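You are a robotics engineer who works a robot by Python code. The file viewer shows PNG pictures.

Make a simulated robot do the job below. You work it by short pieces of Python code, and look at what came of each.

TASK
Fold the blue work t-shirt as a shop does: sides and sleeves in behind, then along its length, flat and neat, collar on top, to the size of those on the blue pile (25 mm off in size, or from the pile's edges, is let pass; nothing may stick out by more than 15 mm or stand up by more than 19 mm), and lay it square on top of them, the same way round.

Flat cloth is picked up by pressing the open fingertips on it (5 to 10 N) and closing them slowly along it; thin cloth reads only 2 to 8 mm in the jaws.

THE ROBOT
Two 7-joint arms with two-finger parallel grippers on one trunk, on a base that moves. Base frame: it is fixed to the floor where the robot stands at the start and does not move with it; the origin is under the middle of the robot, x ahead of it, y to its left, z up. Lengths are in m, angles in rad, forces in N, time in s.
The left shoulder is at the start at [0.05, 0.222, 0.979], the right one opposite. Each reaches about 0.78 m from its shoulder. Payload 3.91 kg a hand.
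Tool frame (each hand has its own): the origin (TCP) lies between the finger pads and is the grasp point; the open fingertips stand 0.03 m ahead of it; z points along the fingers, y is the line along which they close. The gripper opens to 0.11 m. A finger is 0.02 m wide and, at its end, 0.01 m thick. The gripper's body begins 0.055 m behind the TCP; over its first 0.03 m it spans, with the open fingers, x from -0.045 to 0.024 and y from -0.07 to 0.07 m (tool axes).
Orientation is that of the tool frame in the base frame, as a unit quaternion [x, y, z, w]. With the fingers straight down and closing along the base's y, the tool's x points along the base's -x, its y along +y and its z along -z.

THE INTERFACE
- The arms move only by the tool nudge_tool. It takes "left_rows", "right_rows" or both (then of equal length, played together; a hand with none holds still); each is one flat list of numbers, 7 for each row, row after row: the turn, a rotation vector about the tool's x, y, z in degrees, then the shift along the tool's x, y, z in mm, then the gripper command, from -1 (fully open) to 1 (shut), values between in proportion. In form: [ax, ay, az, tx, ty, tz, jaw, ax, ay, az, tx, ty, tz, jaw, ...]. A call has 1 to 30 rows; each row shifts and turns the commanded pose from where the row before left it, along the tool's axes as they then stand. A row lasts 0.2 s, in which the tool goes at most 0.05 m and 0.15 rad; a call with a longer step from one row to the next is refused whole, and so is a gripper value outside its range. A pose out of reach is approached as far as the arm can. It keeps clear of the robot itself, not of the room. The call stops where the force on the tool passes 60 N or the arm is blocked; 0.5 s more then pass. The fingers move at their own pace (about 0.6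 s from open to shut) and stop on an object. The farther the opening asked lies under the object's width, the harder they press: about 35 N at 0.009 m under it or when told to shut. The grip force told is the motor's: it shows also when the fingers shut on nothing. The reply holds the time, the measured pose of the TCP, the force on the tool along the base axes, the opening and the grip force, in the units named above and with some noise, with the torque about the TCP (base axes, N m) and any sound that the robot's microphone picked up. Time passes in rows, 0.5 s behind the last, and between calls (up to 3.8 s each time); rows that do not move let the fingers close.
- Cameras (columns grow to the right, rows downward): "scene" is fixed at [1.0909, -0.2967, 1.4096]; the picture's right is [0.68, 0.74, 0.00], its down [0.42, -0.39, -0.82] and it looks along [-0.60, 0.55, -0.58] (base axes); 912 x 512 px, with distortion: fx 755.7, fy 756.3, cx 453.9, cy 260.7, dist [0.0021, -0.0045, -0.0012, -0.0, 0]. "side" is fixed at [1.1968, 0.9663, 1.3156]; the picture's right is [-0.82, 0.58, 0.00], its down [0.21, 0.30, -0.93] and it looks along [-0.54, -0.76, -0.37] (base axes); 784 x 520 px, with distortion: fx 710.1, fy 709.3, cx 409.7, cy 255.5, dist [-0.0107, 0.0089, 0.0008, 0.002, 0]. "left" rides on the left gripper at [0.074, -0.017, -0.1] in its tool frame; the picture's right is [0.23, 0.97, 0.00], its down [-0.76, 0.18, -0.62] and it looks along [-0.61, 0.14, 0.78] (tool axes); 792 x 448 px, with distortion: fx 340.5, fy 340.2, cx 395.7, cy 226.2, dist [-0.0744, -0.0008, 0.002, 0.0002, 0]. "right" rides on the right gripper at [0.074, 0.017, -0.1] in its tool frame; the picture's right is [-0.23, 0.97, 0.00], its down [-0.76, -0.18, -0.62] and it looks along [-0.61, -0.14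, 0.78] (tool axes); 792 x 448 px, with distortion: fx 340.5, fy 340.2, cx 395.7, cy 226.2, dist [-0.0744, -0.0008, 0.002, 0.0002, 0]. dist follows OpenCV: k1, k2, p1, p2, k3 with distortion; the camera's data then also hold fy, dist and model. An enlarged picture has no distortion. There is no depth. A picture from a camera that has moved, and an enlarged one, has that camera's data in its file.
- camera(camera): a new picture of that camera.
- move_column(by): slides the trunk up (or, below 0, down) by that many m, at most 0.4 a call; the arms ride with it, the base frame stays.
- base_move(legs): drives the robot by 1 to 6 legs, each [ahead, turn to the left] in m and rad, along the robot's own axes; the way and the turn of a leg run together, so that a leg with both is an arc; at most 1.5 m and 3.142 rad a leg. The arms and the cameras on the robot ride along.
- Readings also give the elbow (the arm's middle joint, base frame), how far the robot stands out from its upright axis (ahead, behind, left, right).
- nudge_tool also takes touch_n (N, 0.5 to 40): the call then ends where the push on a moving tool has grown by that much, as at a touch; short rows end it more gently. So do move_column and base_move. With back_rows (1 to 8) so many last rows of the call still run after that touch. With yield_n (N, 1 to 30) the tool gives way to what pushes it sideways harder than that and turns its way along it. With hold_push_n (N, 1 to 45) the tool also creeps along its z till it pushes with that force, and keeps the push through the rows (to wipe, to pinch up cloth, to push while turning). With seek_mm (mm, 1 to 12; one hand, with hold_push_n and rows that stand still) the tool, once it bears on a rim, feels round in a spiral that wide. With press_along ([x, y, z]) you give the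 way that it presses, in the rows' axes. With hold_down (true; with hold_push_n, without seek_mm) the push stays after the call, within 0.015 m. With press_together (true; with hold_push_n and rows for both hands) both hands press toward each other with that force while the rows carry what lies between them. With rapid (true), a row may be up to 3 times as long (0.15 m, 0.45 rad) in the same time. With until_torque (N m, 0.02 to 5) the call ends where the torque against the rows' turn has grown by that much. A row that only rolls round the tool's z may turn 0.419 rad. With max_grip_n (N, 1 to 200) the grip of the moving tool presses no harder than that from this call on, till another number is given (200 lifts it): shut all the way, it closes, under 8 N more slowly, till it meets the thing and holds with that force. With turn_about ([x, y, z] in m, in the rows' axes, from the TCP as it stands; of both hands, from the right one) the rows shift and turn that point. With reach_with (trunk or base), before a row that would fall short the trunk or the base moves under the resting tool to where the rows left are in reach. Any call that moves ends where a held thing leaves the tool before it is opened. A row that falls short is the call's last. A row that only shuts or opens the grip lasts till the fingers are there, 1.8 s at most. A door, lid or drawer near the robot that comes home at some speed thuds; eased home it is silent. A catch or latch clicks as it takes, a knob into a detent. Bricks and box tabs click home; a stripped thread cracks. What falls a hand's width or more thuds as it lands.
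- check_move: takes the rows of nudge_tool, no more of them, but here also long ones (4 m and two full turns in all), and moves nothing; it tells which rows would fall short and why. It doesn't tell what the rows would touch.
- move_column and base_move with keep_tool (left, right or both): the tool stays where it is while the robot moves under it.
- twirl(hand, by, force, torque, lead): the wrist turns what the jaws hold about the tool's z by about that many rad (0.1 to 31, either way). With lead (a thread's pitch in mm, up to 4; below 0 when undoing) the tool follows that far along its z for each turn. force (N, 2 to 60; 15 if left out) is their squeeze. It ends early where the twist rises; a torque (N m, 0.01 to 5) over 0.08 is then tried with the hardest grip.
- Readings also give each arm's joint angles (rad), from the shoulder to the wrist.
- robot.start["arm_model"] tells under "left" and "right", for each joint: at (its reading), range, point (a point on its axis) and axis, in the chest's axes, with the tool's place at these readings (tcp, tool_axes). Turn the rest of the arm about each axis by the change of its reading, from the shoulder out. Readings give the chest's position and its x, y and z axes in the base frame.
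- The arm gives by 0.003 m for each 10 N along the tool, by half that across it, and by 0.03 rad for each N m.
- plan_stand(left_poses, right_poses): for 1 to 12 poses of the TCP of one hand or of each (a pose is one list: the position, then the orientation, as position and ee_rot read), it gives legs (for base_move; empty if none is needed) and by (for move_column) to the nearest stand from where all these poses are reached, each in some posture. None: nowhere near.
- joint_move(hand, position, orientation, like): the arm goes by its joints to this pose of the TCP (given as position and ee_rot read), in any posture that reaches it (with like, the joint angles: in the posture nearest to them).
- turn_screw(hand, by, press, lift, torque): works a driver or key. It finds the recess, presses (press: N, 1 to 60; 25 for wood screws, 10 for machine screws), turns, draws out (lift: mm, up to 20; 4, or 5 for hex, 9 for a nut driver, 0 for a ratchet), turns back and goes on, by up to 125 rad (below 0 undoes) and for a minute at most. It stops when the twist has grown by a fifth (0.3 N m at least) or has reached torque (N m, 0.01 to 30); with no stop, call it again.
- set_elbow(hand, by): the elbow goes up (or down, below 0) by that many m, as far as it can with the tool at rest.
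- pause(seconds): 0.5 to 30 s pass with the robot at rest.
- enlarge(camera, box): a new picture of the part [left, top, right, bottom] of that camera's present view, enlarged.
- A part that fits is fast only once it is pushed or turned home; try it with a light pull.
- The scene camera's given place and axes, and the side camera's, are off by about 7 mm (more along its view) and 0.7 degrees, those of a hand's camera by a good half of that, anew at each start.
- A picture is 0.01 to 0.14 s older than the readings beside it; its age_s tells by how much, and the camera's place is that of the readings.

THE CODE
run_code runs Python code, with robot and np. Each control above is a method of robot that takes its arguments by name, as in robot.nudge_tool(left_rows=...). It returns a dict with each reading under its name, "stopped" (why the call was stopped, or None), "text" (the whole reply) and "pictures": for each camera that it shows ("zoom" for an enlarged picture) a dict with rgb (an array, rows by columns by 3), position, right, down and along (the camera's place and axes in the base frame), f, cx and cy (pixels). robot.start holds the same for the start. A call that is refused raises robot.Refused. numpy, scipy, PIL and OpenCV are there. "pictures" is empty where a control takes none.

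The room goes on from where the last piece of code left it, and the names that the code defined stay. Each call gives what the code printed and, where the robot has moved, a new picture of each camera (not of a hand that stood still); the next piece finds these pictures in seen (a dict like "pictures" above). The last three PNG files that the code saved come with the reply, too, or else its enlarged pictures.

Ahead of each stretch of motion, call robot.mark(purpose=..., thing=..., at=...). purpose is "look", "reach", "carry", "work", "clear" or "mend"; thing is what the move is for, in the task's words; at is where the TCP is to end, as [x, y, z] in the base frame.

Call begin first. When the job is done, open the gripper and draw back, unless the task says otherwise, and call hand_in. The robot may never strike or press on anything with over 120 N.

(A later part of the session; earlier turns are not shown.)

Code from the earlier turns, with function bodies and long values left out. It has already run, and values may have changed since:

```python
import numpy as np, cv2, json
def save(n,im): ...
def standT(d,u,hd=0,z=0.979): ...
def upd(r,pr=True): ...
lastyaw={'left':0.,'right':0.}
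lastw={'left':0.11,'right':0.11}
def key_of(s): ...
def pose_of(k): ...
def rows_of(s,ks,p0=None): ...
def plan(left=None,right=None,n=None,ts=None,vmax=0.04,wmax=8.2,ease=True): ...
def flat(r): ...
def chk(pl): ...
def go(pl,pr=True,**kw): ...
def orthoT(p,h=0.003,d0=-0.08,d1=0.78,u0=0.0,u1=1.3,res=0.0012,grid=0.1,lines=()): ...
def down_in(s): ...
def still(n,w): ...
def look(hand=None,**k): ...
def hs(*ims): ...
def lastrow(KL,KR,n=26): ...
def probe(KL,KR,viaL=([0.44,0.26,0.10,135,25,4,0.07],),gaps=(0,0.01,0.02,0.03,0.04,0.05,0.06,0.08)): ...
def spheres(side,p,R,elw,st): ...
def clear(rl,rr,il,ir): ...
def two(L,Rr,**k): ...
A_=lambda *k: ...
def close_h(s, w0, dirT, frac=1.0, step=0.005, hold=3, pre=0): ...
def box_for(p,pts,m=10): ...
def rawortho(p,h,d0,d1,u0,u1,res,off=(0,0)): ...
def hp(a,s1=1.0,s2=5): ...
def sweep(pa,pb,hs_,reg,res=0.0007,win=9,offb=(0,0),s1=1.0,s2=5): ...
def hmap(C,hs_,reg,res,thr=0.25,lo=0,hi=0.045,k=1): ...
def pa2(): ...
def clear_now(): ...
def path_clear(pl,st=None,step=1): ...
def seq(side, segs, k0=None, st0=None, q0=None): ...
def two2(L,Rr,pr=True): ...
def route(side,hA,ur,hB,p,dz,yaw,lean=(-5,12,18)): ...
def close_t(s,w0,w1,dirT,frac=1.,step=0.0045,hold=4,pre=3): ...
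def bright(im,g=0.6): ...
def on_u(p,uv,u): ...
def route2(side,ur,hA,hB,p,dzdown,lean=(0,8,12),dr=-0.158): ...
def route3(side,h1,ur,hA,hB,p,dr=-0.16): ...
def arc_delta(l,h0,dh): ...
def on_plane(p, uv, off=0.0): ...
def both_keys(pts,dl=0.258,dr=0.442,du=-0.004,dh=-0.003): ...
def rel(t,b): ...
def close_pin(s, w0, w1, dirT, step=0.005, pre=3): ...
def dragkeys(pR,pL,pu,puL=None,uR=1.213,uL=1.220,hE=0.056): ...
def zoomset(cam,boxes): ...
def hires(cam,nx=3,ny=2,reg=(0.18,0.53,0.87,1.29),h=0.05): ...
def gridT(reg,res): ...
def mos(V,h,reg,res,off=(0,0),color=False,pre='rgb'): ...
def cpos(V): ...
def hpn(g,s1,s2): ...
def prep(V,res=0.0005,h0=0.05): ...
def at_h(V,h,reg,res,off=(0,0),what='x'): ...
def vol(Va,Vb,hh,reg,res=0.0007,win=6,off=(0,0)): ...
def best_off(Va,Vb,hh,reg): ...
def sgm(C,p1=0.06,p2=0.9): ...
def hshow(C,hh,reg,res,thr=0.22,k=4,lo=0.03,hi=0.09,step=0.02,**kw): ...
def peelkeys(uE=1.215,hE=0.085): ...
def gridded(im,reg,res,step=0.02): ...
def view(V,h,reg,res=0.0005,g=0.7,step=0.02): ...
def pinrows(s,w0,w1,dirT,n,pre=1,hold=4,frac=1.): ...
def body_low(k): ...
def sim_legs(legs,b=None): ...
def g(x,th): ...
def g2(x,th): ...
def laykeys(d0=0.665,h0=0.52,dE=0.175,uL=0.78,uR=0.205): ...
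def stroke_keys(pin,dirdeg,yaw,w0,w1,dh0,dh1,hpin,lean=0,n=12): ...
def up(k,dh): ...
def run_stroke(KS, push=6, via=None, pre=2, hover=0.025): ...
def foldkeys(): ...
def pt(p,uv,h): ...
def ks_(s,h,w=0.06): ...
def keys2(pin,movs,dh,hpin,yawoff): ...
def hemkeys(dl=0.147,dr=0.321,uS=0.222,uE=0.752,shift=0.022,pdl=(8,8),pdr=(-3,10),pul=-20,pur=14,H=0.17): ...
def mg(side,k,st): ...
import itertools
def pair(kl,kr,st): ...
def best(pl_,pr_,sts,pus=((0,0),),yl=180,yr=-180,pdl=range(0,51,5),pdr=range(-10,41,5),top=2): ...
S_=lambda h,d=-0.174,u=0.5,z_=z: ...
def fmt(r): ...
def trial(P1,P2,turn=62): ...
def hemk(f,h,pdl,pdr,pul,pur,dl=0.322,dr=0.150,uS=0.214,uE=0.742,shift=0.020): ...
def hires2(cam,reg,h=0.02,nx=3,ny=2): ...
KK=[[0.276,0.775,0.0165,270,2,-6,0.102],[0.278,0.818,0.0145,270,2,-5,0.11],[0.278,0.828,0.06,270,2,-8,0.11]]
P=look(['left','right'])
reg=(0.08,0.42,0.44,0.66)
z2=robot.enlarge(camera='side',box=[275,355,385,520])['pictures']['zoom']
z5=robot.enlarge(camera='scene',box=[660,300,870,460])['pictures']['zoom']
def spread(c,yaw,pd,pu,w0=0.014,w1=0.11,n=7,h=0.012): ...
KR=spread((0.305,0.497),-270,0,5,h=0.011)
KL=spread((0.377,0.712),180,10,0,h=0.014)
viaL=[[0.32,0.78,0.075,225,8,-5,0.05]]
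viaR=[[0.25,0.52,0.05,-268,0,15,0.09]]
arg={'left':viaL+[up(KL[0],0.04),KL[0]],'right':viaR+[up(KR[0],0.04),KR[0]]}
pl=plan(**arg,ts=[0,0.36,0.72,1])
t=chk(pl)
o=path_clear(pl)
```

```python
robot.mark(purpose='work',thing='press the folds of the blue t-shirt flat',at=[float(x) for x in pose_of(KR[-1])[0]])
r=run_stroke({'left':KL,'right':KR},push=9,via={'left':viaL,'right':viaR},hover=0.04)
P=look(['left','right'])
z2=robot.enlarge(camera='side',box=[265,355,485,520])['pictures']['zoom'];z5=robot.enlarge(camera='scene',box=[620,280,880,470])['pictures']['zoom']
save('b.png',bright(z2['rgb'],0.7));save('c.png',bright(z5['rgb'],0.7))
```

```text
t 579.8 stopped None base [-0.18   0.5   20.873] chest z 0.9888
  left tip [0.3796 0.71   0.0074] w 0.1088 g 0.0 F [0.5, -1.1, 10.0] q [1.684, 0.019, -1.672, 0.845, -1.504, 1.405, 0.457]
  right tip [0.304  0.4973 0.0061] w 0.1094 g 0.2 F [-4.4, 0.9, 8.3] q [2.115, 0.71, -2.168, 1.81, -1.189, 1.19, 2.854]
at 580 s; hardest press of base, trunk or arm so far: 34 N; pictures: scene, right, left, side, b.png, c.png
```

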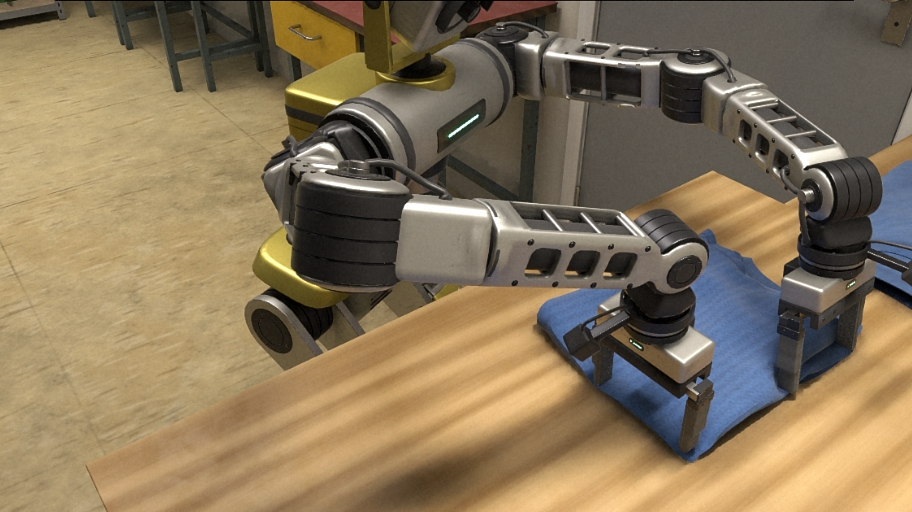

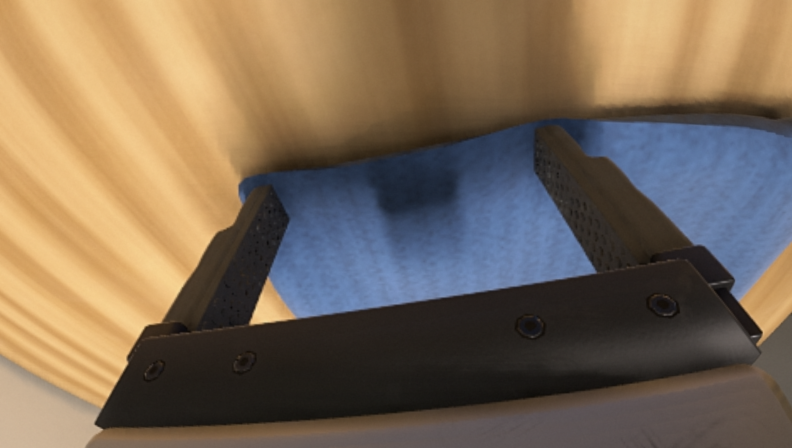

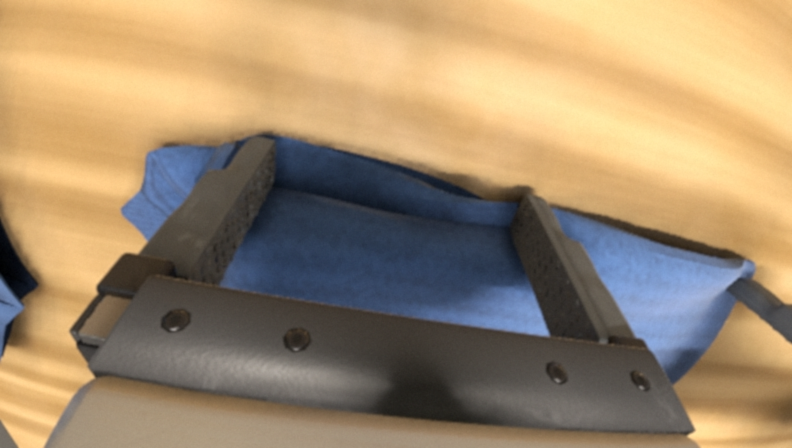

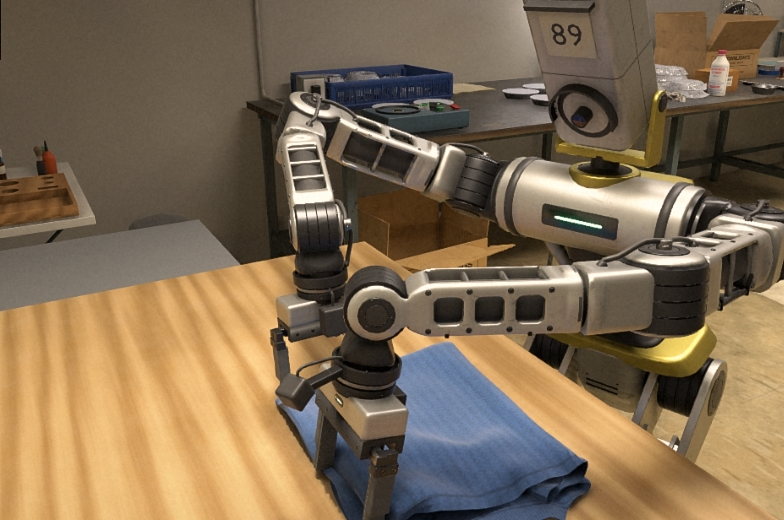

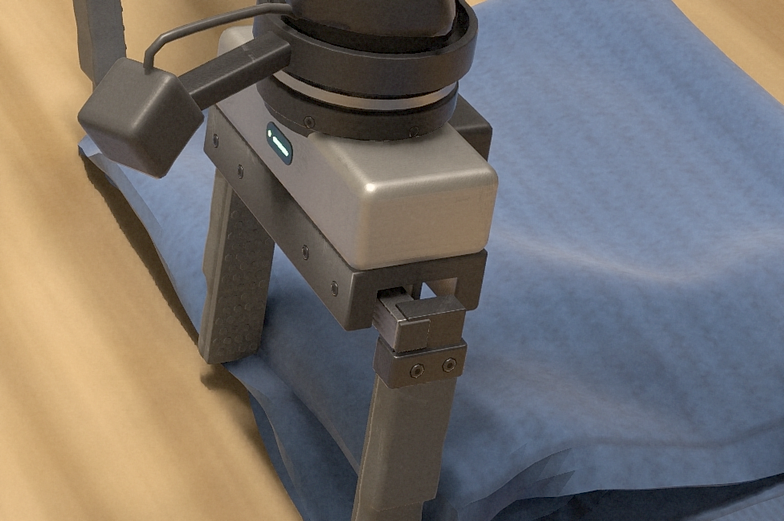

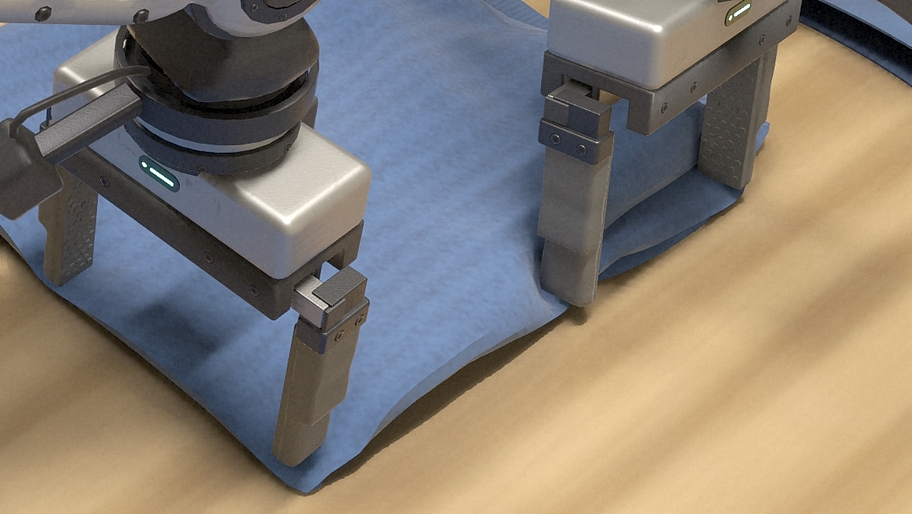

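```python
KR=spread((0.362,0.582),-180,0,0,h=0.012);KL=spread((0.126,0.575),180,0,0,h=0.013)
kl=key_of('left');kr=key_of('right')
pl=plan(left=[up(list(kl),0.045),[0.25,0.70,0.085,180,5,-5,0.06],[0.14,0.60,0.07,180,0,0,0.02],up(KL[0],0.04)],right=[up(list(kr),0.04),[0.32,0.505,0.07,-240,0,4,0.07],[0.35,0.55,0.07,-200,0,2,0.03],up(KR[0],0.04)],ts=[0,0.18,0.5,0.8,1])
t=chk(pl);o=path_clear(pl);print(o);assert 'every row' in t and o[-1][0]>0.02
robot.mark(purpose='work',thing='press the folds of the blue t-shirt flat',at=[float(x) for x in pose_of(KR[-1])[0]])
r=go(pl)
P=look(['left','right'])
z2=robot.enlarge(camera='side',box=[265,355,485,520])['pictures']['zoom'];z5=robot.enlarge(camera='scene',box=[520,270,880,480])['pictures']['zoom']
save('b.png',bright(z2['rgb'],0.7));save('c.png',bright(z5['rgb'],0.7))
```

```text
check 22 every row is in reach
('margins', 0.39, 0.21, 'D', np.float64(0.558), np.float64(0.504), [0.101, 0.101, 0.101, 0.101, 0.101, 0.1, 0.099, 0.098, 0.101, 0.107, 0.113, 0.113, 0.107, 0.087, 0.077, 0.076, 0.076, 0.077, 0.079, 0.081, 0.083, 0.084], (0.076, 'cam-body'))
t 584.5 stopped None base [-0.18   0.5   20.873] chest z 0.9873
  left tip [0.1265 0.5763 0.0508] w 0.0155 g 0.1 F [-0.7, 1.4, -0.3] q [1.881, 0.161, -1.569, 1.874, -1.251, 1.525, 1.339]
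  right tip [0.3625 0.5822 0.0469] w 0.0136 g 0.0 F [-1.9, 0.2, 1.2] q [1.93, 0.361, -1.911, 1.229, -1.178, 1.503, 1.159]
at 585 s; hardest press of base, trunk or arm so far: 34 N; pictures: scene, right, left, side, b.png, c.png
```

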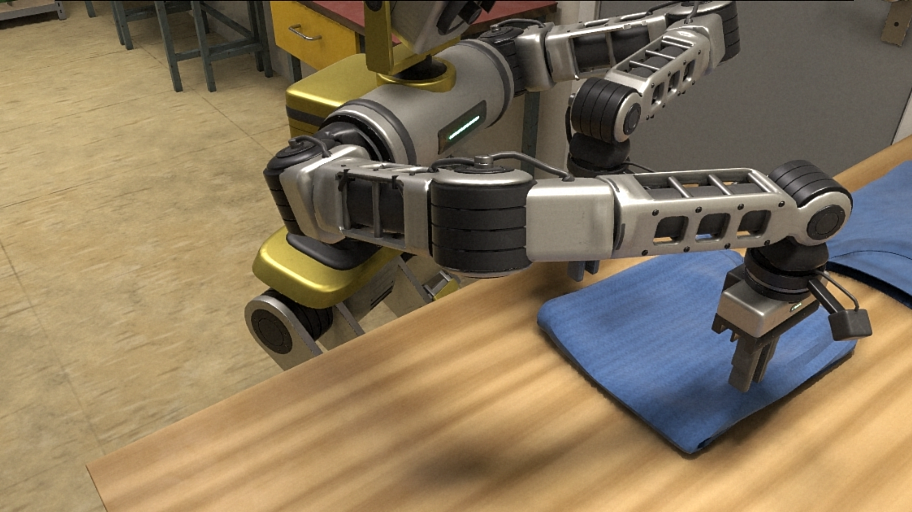

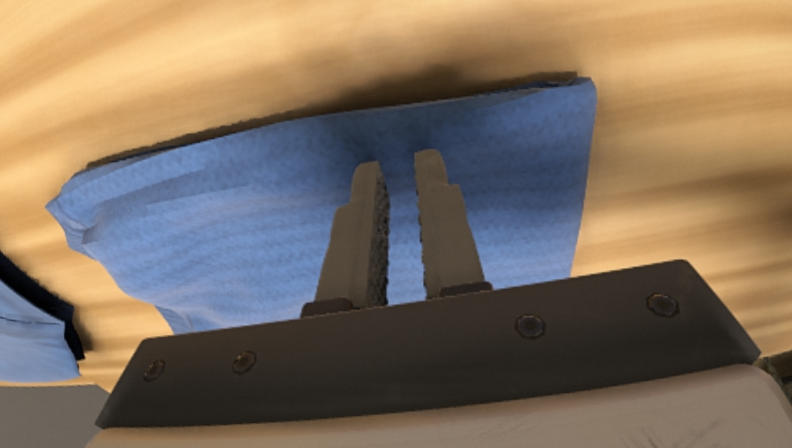

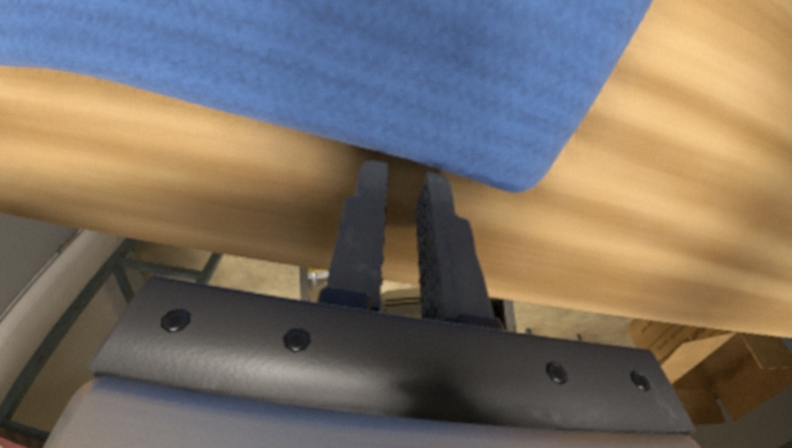

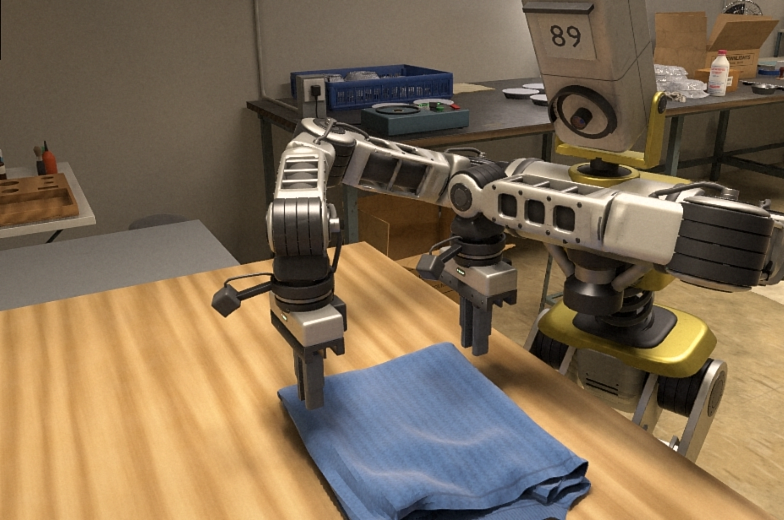

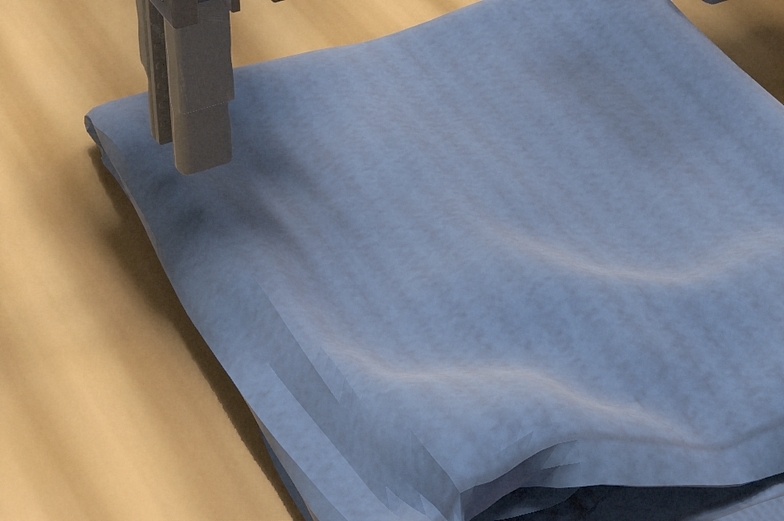

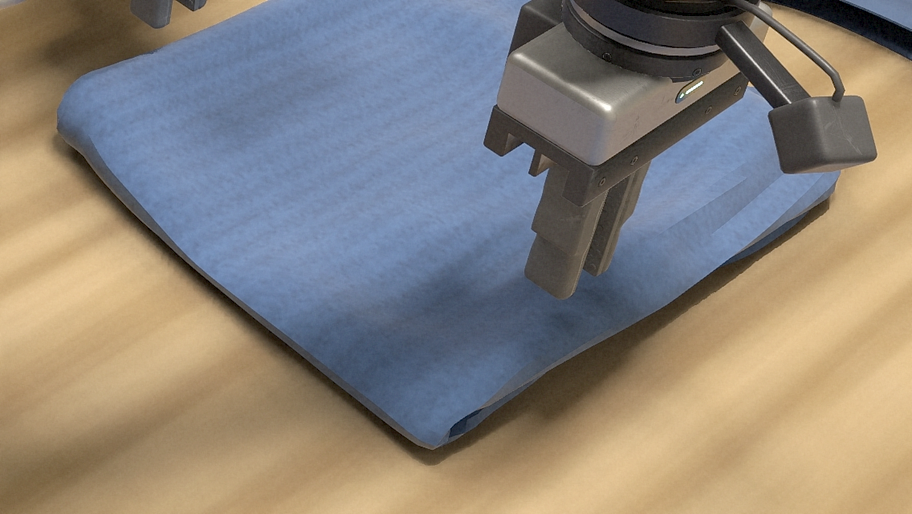

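```python
reg=(0.08,0.42,0.45,0.86)
a=gridded(bright(orthoT(P['right'],0.018,*reg,res=0.0007,grid=0),0.7),reg,0.0007,0.02)
b=gridded(bright(orthoT(P['left'],0.022,*reg,res=0.0007,grid=0),0.7),reg,0.0007,0.02)
c=gridded(bright(orthoT(P['side'],0.018,*reg,res=0.0007,grid=0),0.7),reg,0.0007,0.02)
d=gridded(bright(orthoT(P['scene'],0.018,*reg,res=0.0007,grid=0),0.7),reg,0.0007,0.02)
save('a.png',np.vstack([hs(a,b),hs(c,d)]))
```

```text
at 585 s; hardest press of base, trunk or arm so far: 34 N; pictures: a.png
```

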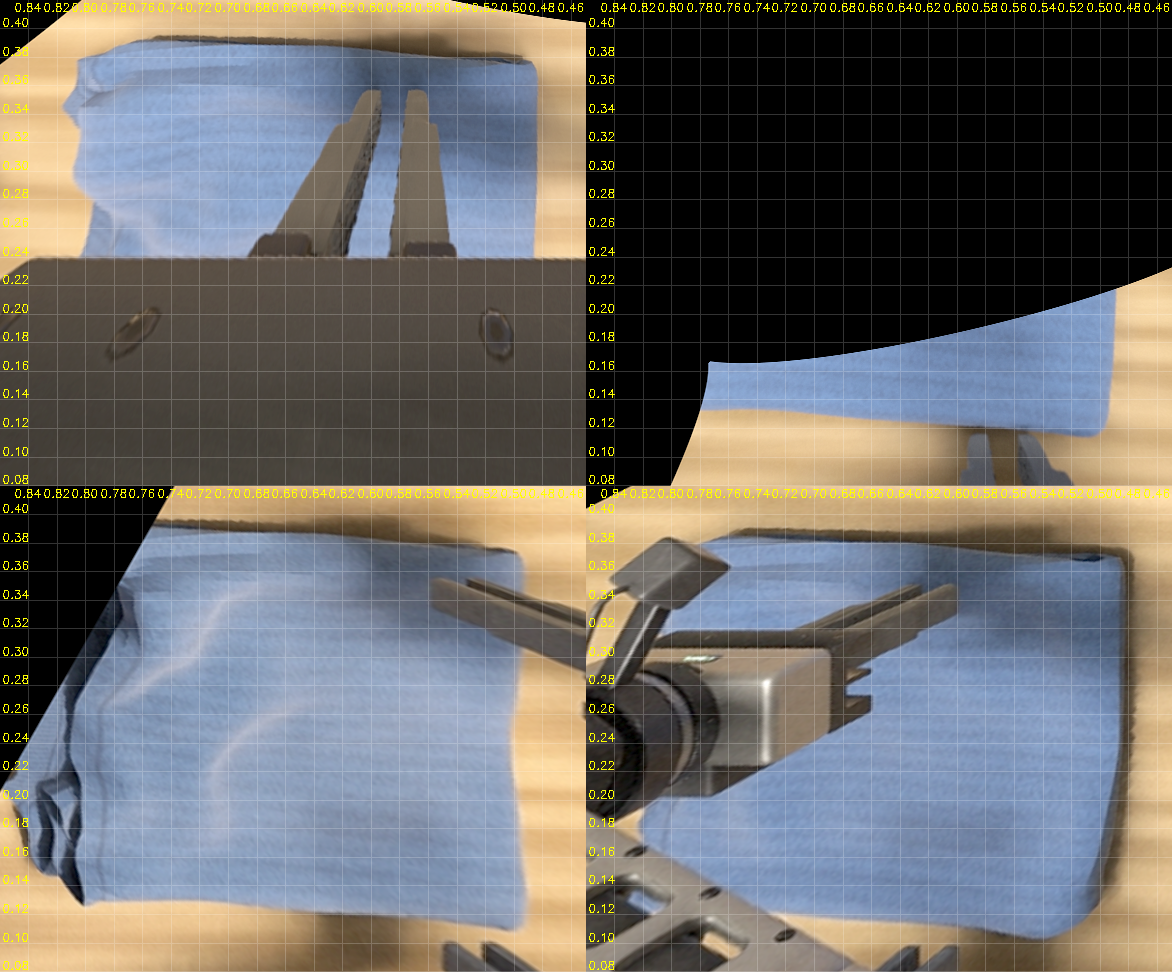

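```python
def press_stroke(KS,push=9,pre=2):
    pl=plan(**{s_:[k[0]] for s_,k in KS.items()},n=5);r=go(pl,pr=False)
    if r['stopped']: print(r['stopped']);return r
    rows={s_:still(pre,k[0][6])+flat(rows_of(s_,k[1:],pose_of(k[0])))+still(1,k[-1][6]) for s_,k in KS.items()}
    v=sum(np.array(down_in(s_)) for s_ in KS);v/=np.linalg.norm(v)
    r=robot.nudge_tool(**{s_+'_rows':x for s_,x in rows.items()},hold_push_n=push,press_along=[float(x) for x in v])
    for s_,k in KS.items(): lastw[s_]=k[-1][6];lastyaw[s_]=k[-1][3]
    return upd(r)
KR=spread((0.373,0.578),-184,0,0,h=0.012);KL=spread((0.133,0.572),177,0,0,h=0.012)
r=press_stroke({'left':KL,'right':KR})
KR=spread((0.182,0.503),-92,0,4,h=0.011);KL=spread((0.143,0.705),177,0,0,h=0.014)
kl=key_of('left');kr=key_of('right')
pl=plan(left=[up(list(kl),0.045),[0.14,0.66,0.07,177,0,0,0.06],[0.143,0.705,0.065,177,0,0,0.02],up(KL[0],0.04)],right=[up(list(kr),0.045),[0.32,0.54,0.07,-150,0,2,0.07],[0.22,0.505,0.065,-108,0,4,0.03],up(KR[0],0.04)],ts=[0,0.18,0.5,0.8,1])
t=chk(pl);o=path_clear(pl);print(o)
```

```text
t 588.3 stopped None base [-0.18   0.5   20.873] chest z 0.9873
  left tip [0.133  0.5717 0.0075] w 0.1094 g 0.1 F [-1.8, -0.2, 8.2] q [1.812, 0.131, -1.648, 1.881, -1.361, 1.457, 1.311]
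  right tip [0.3742 0.5783 0.0072] w 0.1091 g 0.2 F [0.1, 1.6, 8.7] q [1.866, 0.37, -1.944, 1.229, -1.227, 1.419, 1.223]
check 24 every row is in reach
('margins', 0.53, 0.34, 'D', np.float64(0.387), np.float64(0.511), [0.088, 0.088, 0.088, 0.088, 0.088, 0.087, 0.084, 0.077, 0.064, 0.057, 0.059, 0.066, 0.077, 0.087, 0.087, 0.092, 0.097, 0.098, 0.089, 0.079, 0.071, 0.064, 0.06, 0.056], (0.056, 'body-cam'))
at 588 s; hardest press of base, trunk or arm so far: 34 N; pictures: scene, right, left, side
```

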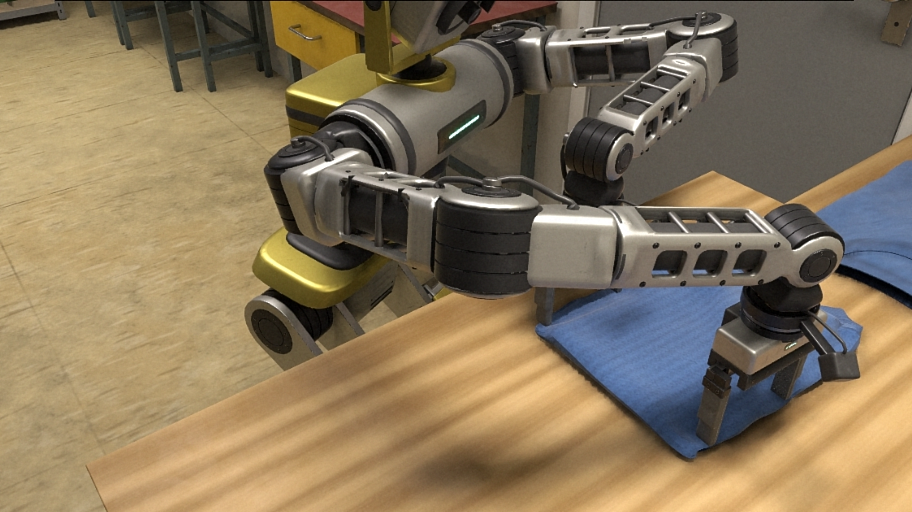

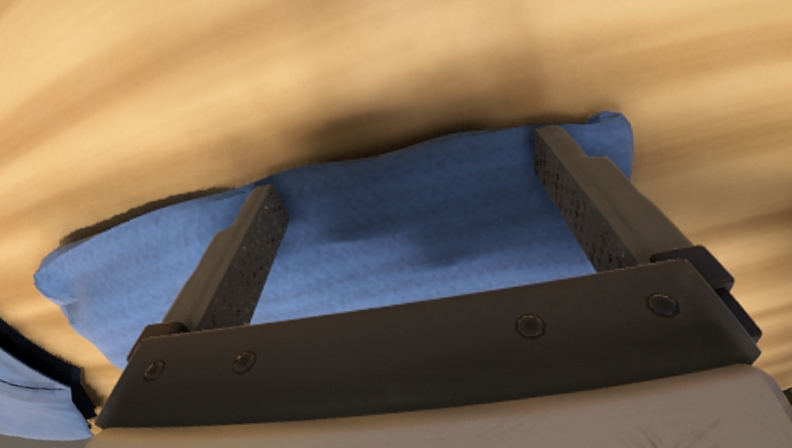

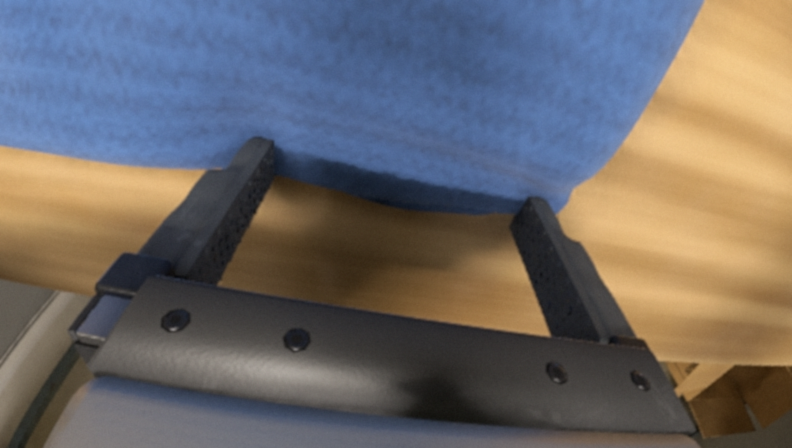

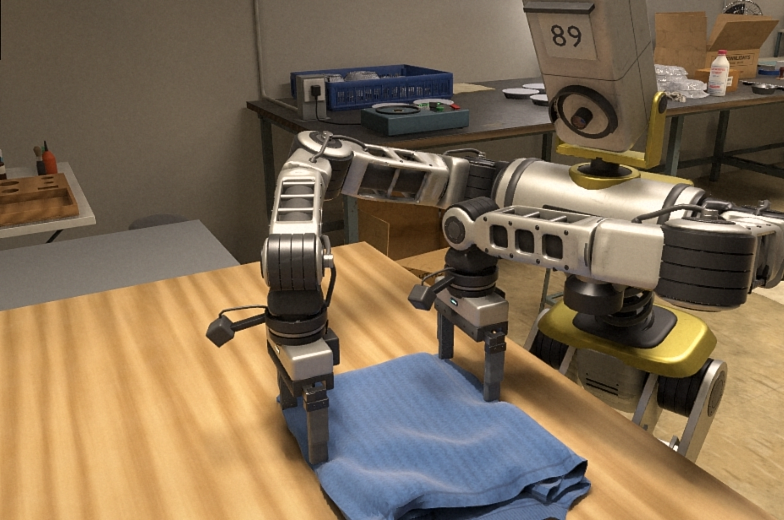

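```python
robot.mark(purpose='work',thing='press the folds of the blue t-shirt flat',at=[float(x) for x in pose_of(KR[-1])[0]])
r=go(pl,pr=False)
P=look(['left','right'])
reg=(0.08,0.30,0.45,0.86)
ims=[gridded(bright(orthoT(P[c],0.018,*reg,res=0.0007,grid=0),0.7),reg,0.0007,0.02) for c in['right','left','side','scene']]
save('a.png',np.vstack([hs(*ims[:2]),hs(*ims[2:])]))
```

```text
at 594 s; hardest press of base, trunk or arm so far: 34 N; pictures: scene, right, left, side, a.png
```

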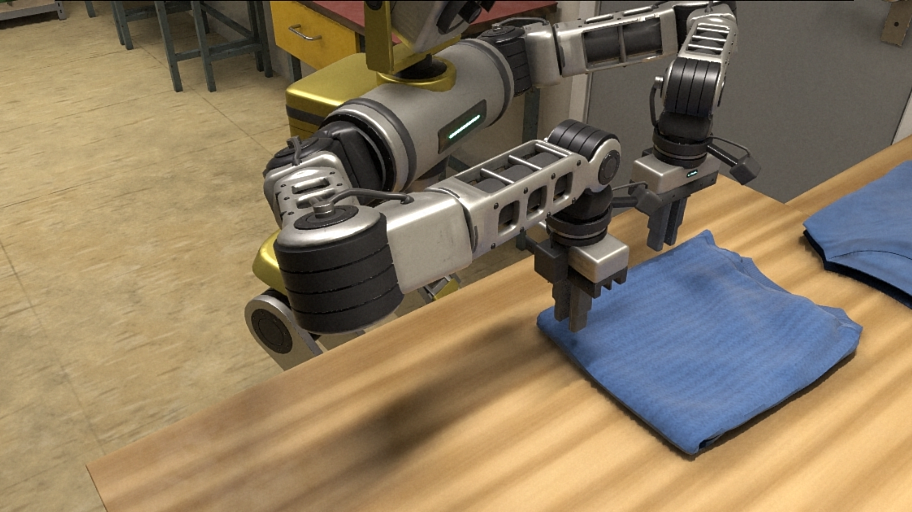

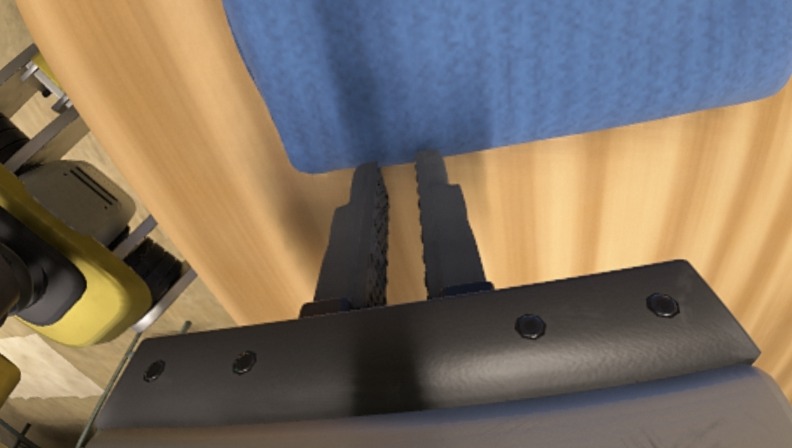

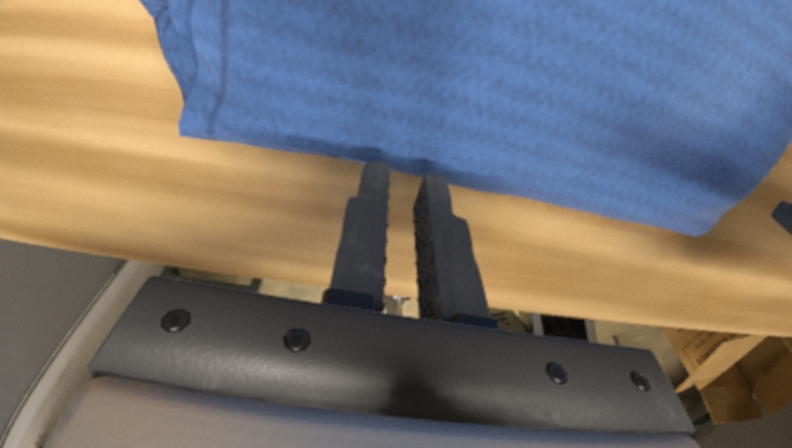

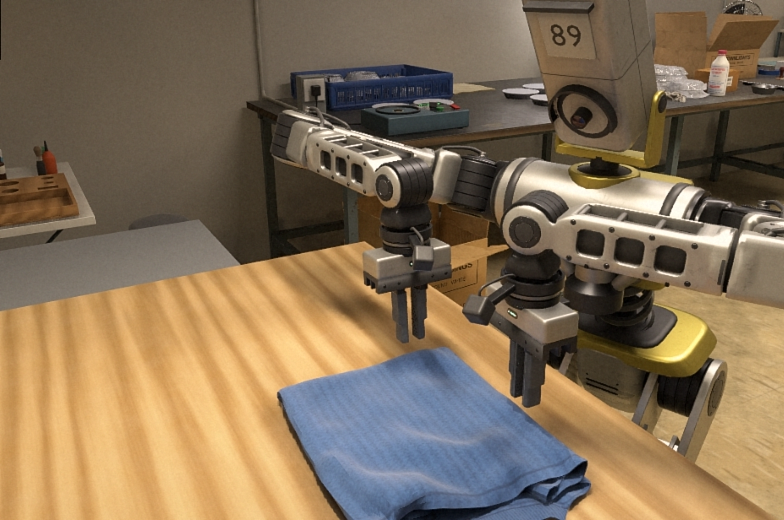

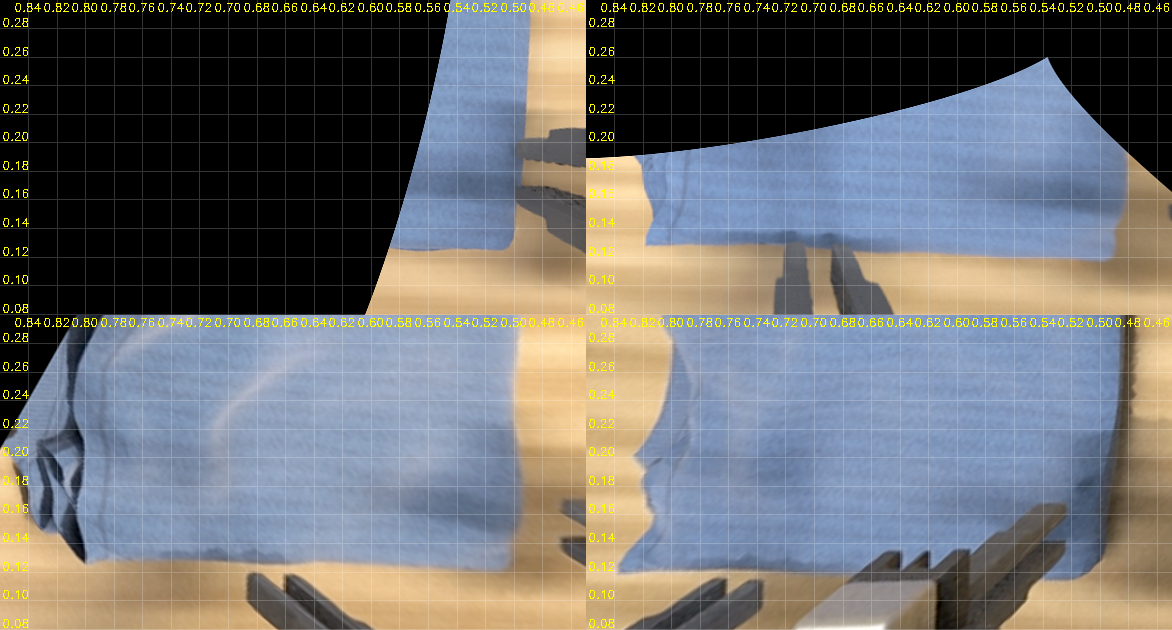

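```python
KR=spread((0.190,0.5055),-92,0,4,h=0.011);KL=spread((0.143,0.705),178,0,0,h=0.013)
r=press_stroke({'left':KL,'right':KR})
P=look(['left','right'])
```

```text
t 598.3 stopped None base [-0.18   0.5   20.873] chest z 0.9883
  left tip [0.1427 0.7048 0.0086] w 0.1091 g 0.1 F [-1.1, 1.6, 8.6] q [1.756, 0.541, -1.635, 1.979, -1.415, 1.536, 1.025]
  right tip [0.1904 0.506  0.0064] w 0.1088 g 0.0 F [-2.9, -1.2, 9.6] q [1.894, 0.789, -1.784, 2.197, -1.388, 1.381, 0.206]
at 598 s; hardest press of base, trunk or arm so far: 34 N; pictures: scene, right, left, side
```

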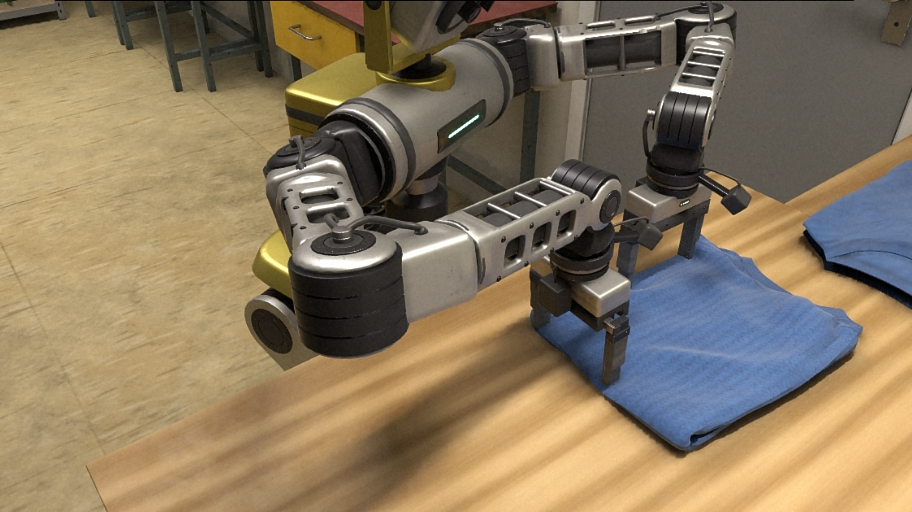

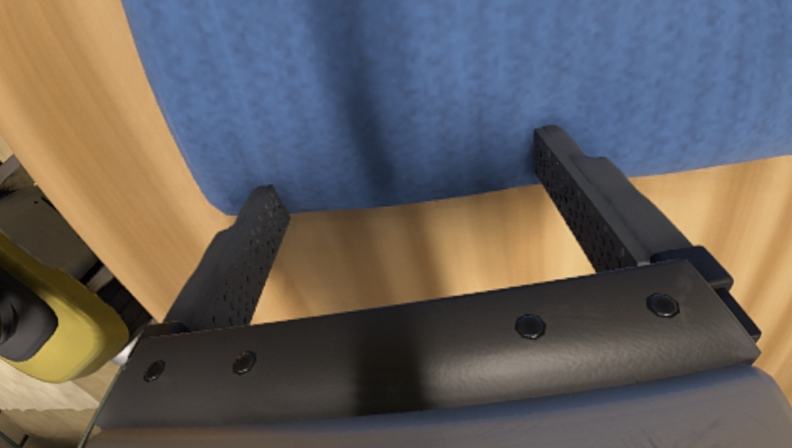

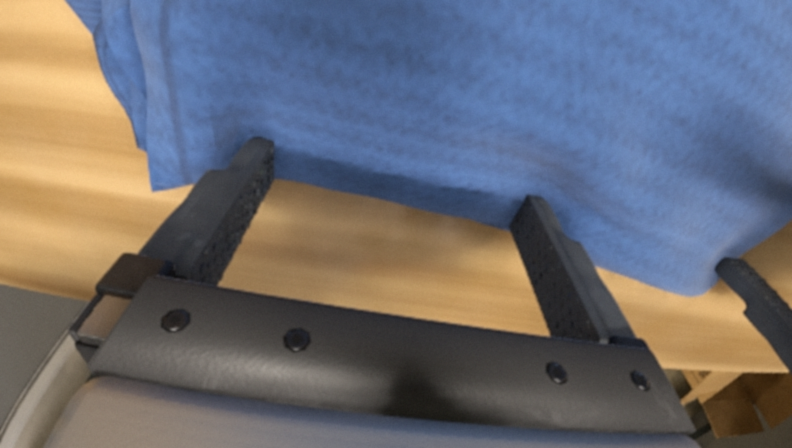

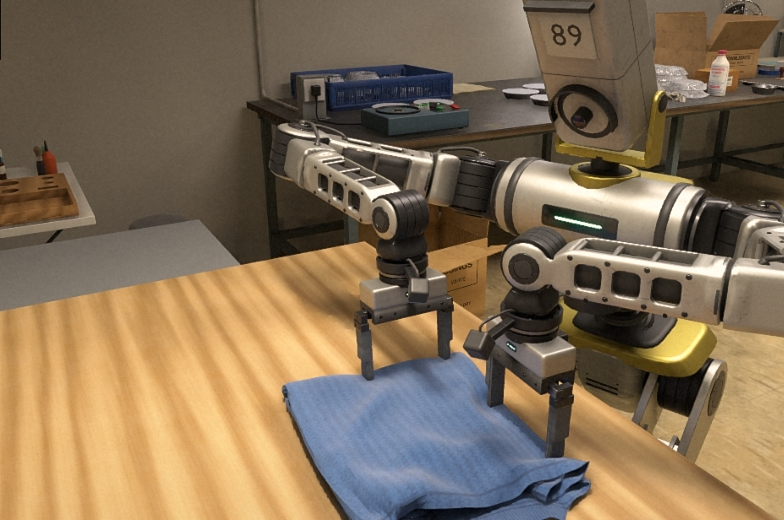

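```python
def best2(pl_,pr_,st,pdl,pdr,pus,top=1):
    res=[]
    for a,b,(ul,ur) in itertools.product(pdl,pdr,pus):
        r=pair([*pl_,180,a,ul],[*pr_,-180,b,ur],st)
        if r is None: continue
        m=min(r['m']);Dx=max(r['D']);sc=min(r['c']/0.03,m/0.25,(0.585-Dx)/0.025,1.2)-0.002*(abs(a-35)+abs(b-25)+0.5*abs(ul)+0.5*abs(ur))
        res.append((round(float(sc),2),a,b,ul,ur,round(float(r['c']),3),round(float(m),2),round(float(Dx),3),r['w']))
    return sorted(res,reverse=True)[:top]
for stT in [(-0.166,0.846,35),(-0.18,0.846,15),(-0.18,0.80,25),(-0.18,0.90,25)]:
    st=standT(*stT,0.988);print(stT)
    print('  pinch',best2((0.168,0.775,0.008),(0.352,0.775,0.008),st,range(10,51,5),range(0,41,5),[(-5,-5)]))
for stT in [(-0.166,0.846,35),(-0.18,0.846,45),(-0.18,0.90,35),(-0.18,0.90,45)]:
  for zz in(1.05,1.15):
    st=standT(*stT,zz);print(stT,zz)
    print('  top  ',best2((0.255,1.25,0.32),(0.44,1.25,0.32),st,range(25,56,5),range(15,46,5),[(0,10),(10,20),(15,30),(25,30),(5,35)]))
    print('  end  ',best2((0.255,0.985,0.06),(0.44,0.985,0.06),st,range(20,51,5),range(10,41,5),[(10,10),(20,20)]))
```

```text
(-0.166, 0.846, 35)
  pinch []
(-0.18, 0.846, 15)
  pinch [(0.89, 20, 15, -5, -5, 0.031, 0.24, 0.4, 'cam-wrist')]
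(-0.18, 0.8, 25)
  pinch [(0.91, 35, 25, -5, -5, 0.03, 0.23, 0.355, 'cam-wrist')]
(-0.18, 0.9, 25)
  pinch []
(-0.166, 0.846, 35) 1.05
  top   [(0.73, 35, 45, 5, 35, 0.042, 0.39, 0.565, 'body-wrist')]
  end   [(1.17, 40, 25, 10, 10, 0.046, 0.42, 0.429, 'cam-wrist')]
(-0.166, 0.846, 35) 1.15
  top   [(1.14, 35, 35, 5, 35, 0.063, 0.47, 0.555, 'cam-wrist')]
  end   [(1.17, 40, 25, 10, 10, 0.046, 0.43, 0.439, 'cam-wrist')]
(-0.18, 0.846, 45) 1.05
  top   [(1.14, 35, 35, 5, 35, 0.063, 0.57, 0.554, 'cam-wrist')]
  end   [(1.05, 50, 25, 10, 10, 0.073, 0.27, 0.403, 'cam-wrist')]
(-0.18, 0.846, 45) 1.15
  top   [(1.16, 35, 25, 5, 35, 0.084, 0.68, 0.544, 'cam-wrist')]
  end   [(1.15, 50, 25, 10, 10, 0.073, 0.3, 0.426, 'cam-wrist')]
(-0.18, 0.9, 35) 1.05
  top   [(1.14, 35, 35, 5, 35, 0.063, 0.58, 0.552, 'cam-wrist')]
  end   [(1.04, 50, 25, 10, 10, 0.073, 0.27, 0.412, 'cam-wrist')]
(-0.18, 0.9, 35) 1.15
  top   [(1.16, 35, 25, 5, 35, 0.084, 0.66, 0.544, 'cam-wrist')]
  end   [(1.15, 50, 25, 10, 10, 0.073, 0.31, 0.422, 'cam-wrist')]
(-0.18, 0.9, 45) 1.05
  top   [(1.16, 35, 25, 15, 30, 0.055, 0.51, 0.554, 'cam-wrist')]
  end   [(0.41, 50, 25, 10, 10, 0.073, 0.12, 0.417, 'cam-wrist')]
(-0.18, 0.9, 45) 1.15
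  top   [(1.17, 35, 25, 10, 20, 0.045, 0.61, 0.545, 'cam-wrist')]
  end   [(0.58, 50, 25, 10, 10, 0.073, 0.16, 0.44, 'cam-wrist')]
at 598 s; hardest press of base, trunk or arm so far: 34 N; pictures: none, as the robot has not moved
```

```python
legs=[[-0.035,float(np.radians(75))],[0.325,0],[0.088,float(np.radians(-84))]]
s=sim_legs(legs);print(s[[19,39,59]].round(3),s[:,3].min().round(4));bF=s[-1][:3]
kl=key_of('left');kr=key_of('right')
def full(turn=27,col=0.15,top=(36,30,8,30),end=(42,26,10,12),dl=0.168,dr=0.352):
    L=[('arm',[up(list(kl),0.05),[0.145,0.70,0.11,186,10,0,0]]),('goto',tuple(bF)),('arm',[[dl,0.86,0.09,180,20,-5,0]]),('arm',[[dl,0.785,0.008,180,20,-5,0]]),('arm',[[dl,0.752,0.008,180,20,-8,0]]),('arm',[[dl+0.01,0.80,0.12,180,24,-4,0],[dl+0.02,0.84,0.19,180,28,0,0]]),('col',col),('goto',(bF[0],bF[1],bF[2]+turn)),('arm',[[0.255,1.25,0.335,180,top[0],top[2],0]]),('arm',[[0.255,1.165,0.245,180,top[0]+2,10,0]]),('arm',[[0.255,1.085,0.165,180,end[0]-2,10,0]]),('arm',[[0.255,0.985,0.06,180,end[0],end[2],0]]),('arm',[[0.255,0.90,0.06,180,end[0]+3,0,0]])]
    R_=[('arm',[up(list(kr),0.05),[0.21,0.47,0.11,-140,5,0,0]]),('goto',tuple(bF)),('arm',[[dr,0.80,0.10,-180,15,-5,0]]),('arm',[[dr,0.785,0.008,-180,15,-5,0]]),('arm',[[dr,0.752,0.008,-180,15,-8,0]]),('arm',[[dr+0.012,0.80,0.12,-180,17,-4,0],[dr+0.022,0.84,0.19,-180,20,0,0]]),('col',col),('goto',(bF[0],bF[1],bF[2]+turn)),('arm',[[0.44,1.25,0.335,-180,top[1],top[3],0]]),('arm',[[0.44,1.165,0.245,-180,top[1]-1,22,0]]),('arm',[[0.44,1.085,0.165,-180,end[1],16,0]]),('arm',[[0.44,0.985,0.06,-180,end[1],end[3],0]]),('arm',[[0.44,0.90,0.06,-180,end[1],0,0]])]
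    return two2(L,R_)
a,b=full()
if a['ok']: print([k.round(3) for k in a['ks'][:2]],[k.round(3) for k in b['ks'][:2]])
```

```text
[[-0.197  0.472 95.873  0.034]
 [-0.231  0.796 95.873  0.067]
 [-0.183  0.861 11.873  0.059]] 0.0119
   L 0.16 [0.35 0.51j4] [0.35 0.51j4] [0.36 0.55j2] [0.40 0.27j2] [0.41 0.20j2] [0.41 0.27j6] [0.41 0.27j6] [0.41 0.27j6] [0.47 0.62j6] [0.42 0.63j6] [0.40 0.54j5] [0.43 0.26j5] [0.43 0.16j2]
   R 0.35 [0.33 0.39j6] [0.33 0.39j6] [0.44 0.40j6] [0.41 0.55j6] [0.41 0.51j6] [0.48 0.37j6] [0.48 0.37j6] [0.48 0.37j6] [0.57 0.51j2] [0.51 0.80j6] [0.47 0.80j6] [0.42 0.74j5] [0.40 0.69j6]
   clr 0.1body-body 0.1body-body 0.055cam-wrist 0.031cam-wrist 0.031cam-wrist 0.033cam-wrist 0.033cam-wrist 0.033cam-wrist 0.056cam-wrist 0.042cam-wrist 0.048cam-wrist 0.049cam-wrist 0.055cam-wrist
[array([  0.145,   0.7  ,   0.11 , 186.   ,  10.   ,   0.   ]), array([  0.169,   1.007,   0.11 , 177.   ,   9.877,  -1.564])] [array([   0.21,    0.47,    0.11, -140.  ,    5.  ,    0.  ]), array([   0.198,    0.77 ,    0.11 , -149.   ,    4.938,   -0.782])]
at 598 s; hardest press of base, trunk or arm so far: 34 N; pictures: none, as the robot has not moved
```

```python
pl=plan(left=[up(list(kl),0.05),[0.145,0.70,0.11,186,10,0,0.075]],right=[up(list(kr),0.05),[0.21,0.47,0.11,-140,5,0,0.075]],ts=[0,0.3,1])
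t=chk(pl);o=path_clear(pl);print(o[-1]);assert 'every row' in t and o[-1][0]>0.02
robot.mark(purpose='reach',thing='collar end of the folded blue t-shirt',at=[float(x) for x in pose_of([0.168,0.79,0.05,180,20,-5,0])[0]])
r=go(pl,pr=False)
P0_=look(['left','right'])
r=robot.base_move(legs=legs);upd(r);print(key_of('left').round(3),key_of('right').round(3))
P=look(['left','right'])
reg=(0.08,0.42,0.45,0.88)
ims=[gridded(bright(orthoT(P[c],0.015,*reg,res=0.0007,grid=0),0.7),reg,0.0007,0.02) for c in['right','left','side','scene']]
save('a.png',np.vstack([hs(*ims[:2]),hs(*ims[2:])]))
```

```text
check 13 every row is in reach
(0.06, 'body-cam')
t 610.3 stopped None base [-0.18   0.857 11.877] chest z 0.989
  left tip [0.1656 1.0046 0.1063] w 0.075 g 0.1 F [-0.8, 1.2, 0.1] q [1.939, 0.571, -1.491, 2.018, -1.323, 1.609, 1.21]
  right tip [0.1933 0.767  0.1063] w 0.075 g 0.1 F [-0.2, -1.4, -1.2] q [2.169, 0.831, -1.737, 2.124, -1.171, 1.613, 0.932]
[  0.166   1.005   0.106 176.945   9.663  -1.288   0.075] [   0.193    0.767    0.106 -148.972    4.928   -1.032    0.075]
at 610 s; hardest press of base, trunk or arm so far: 34 N; pictures: scene, right, left, side, a.png
```

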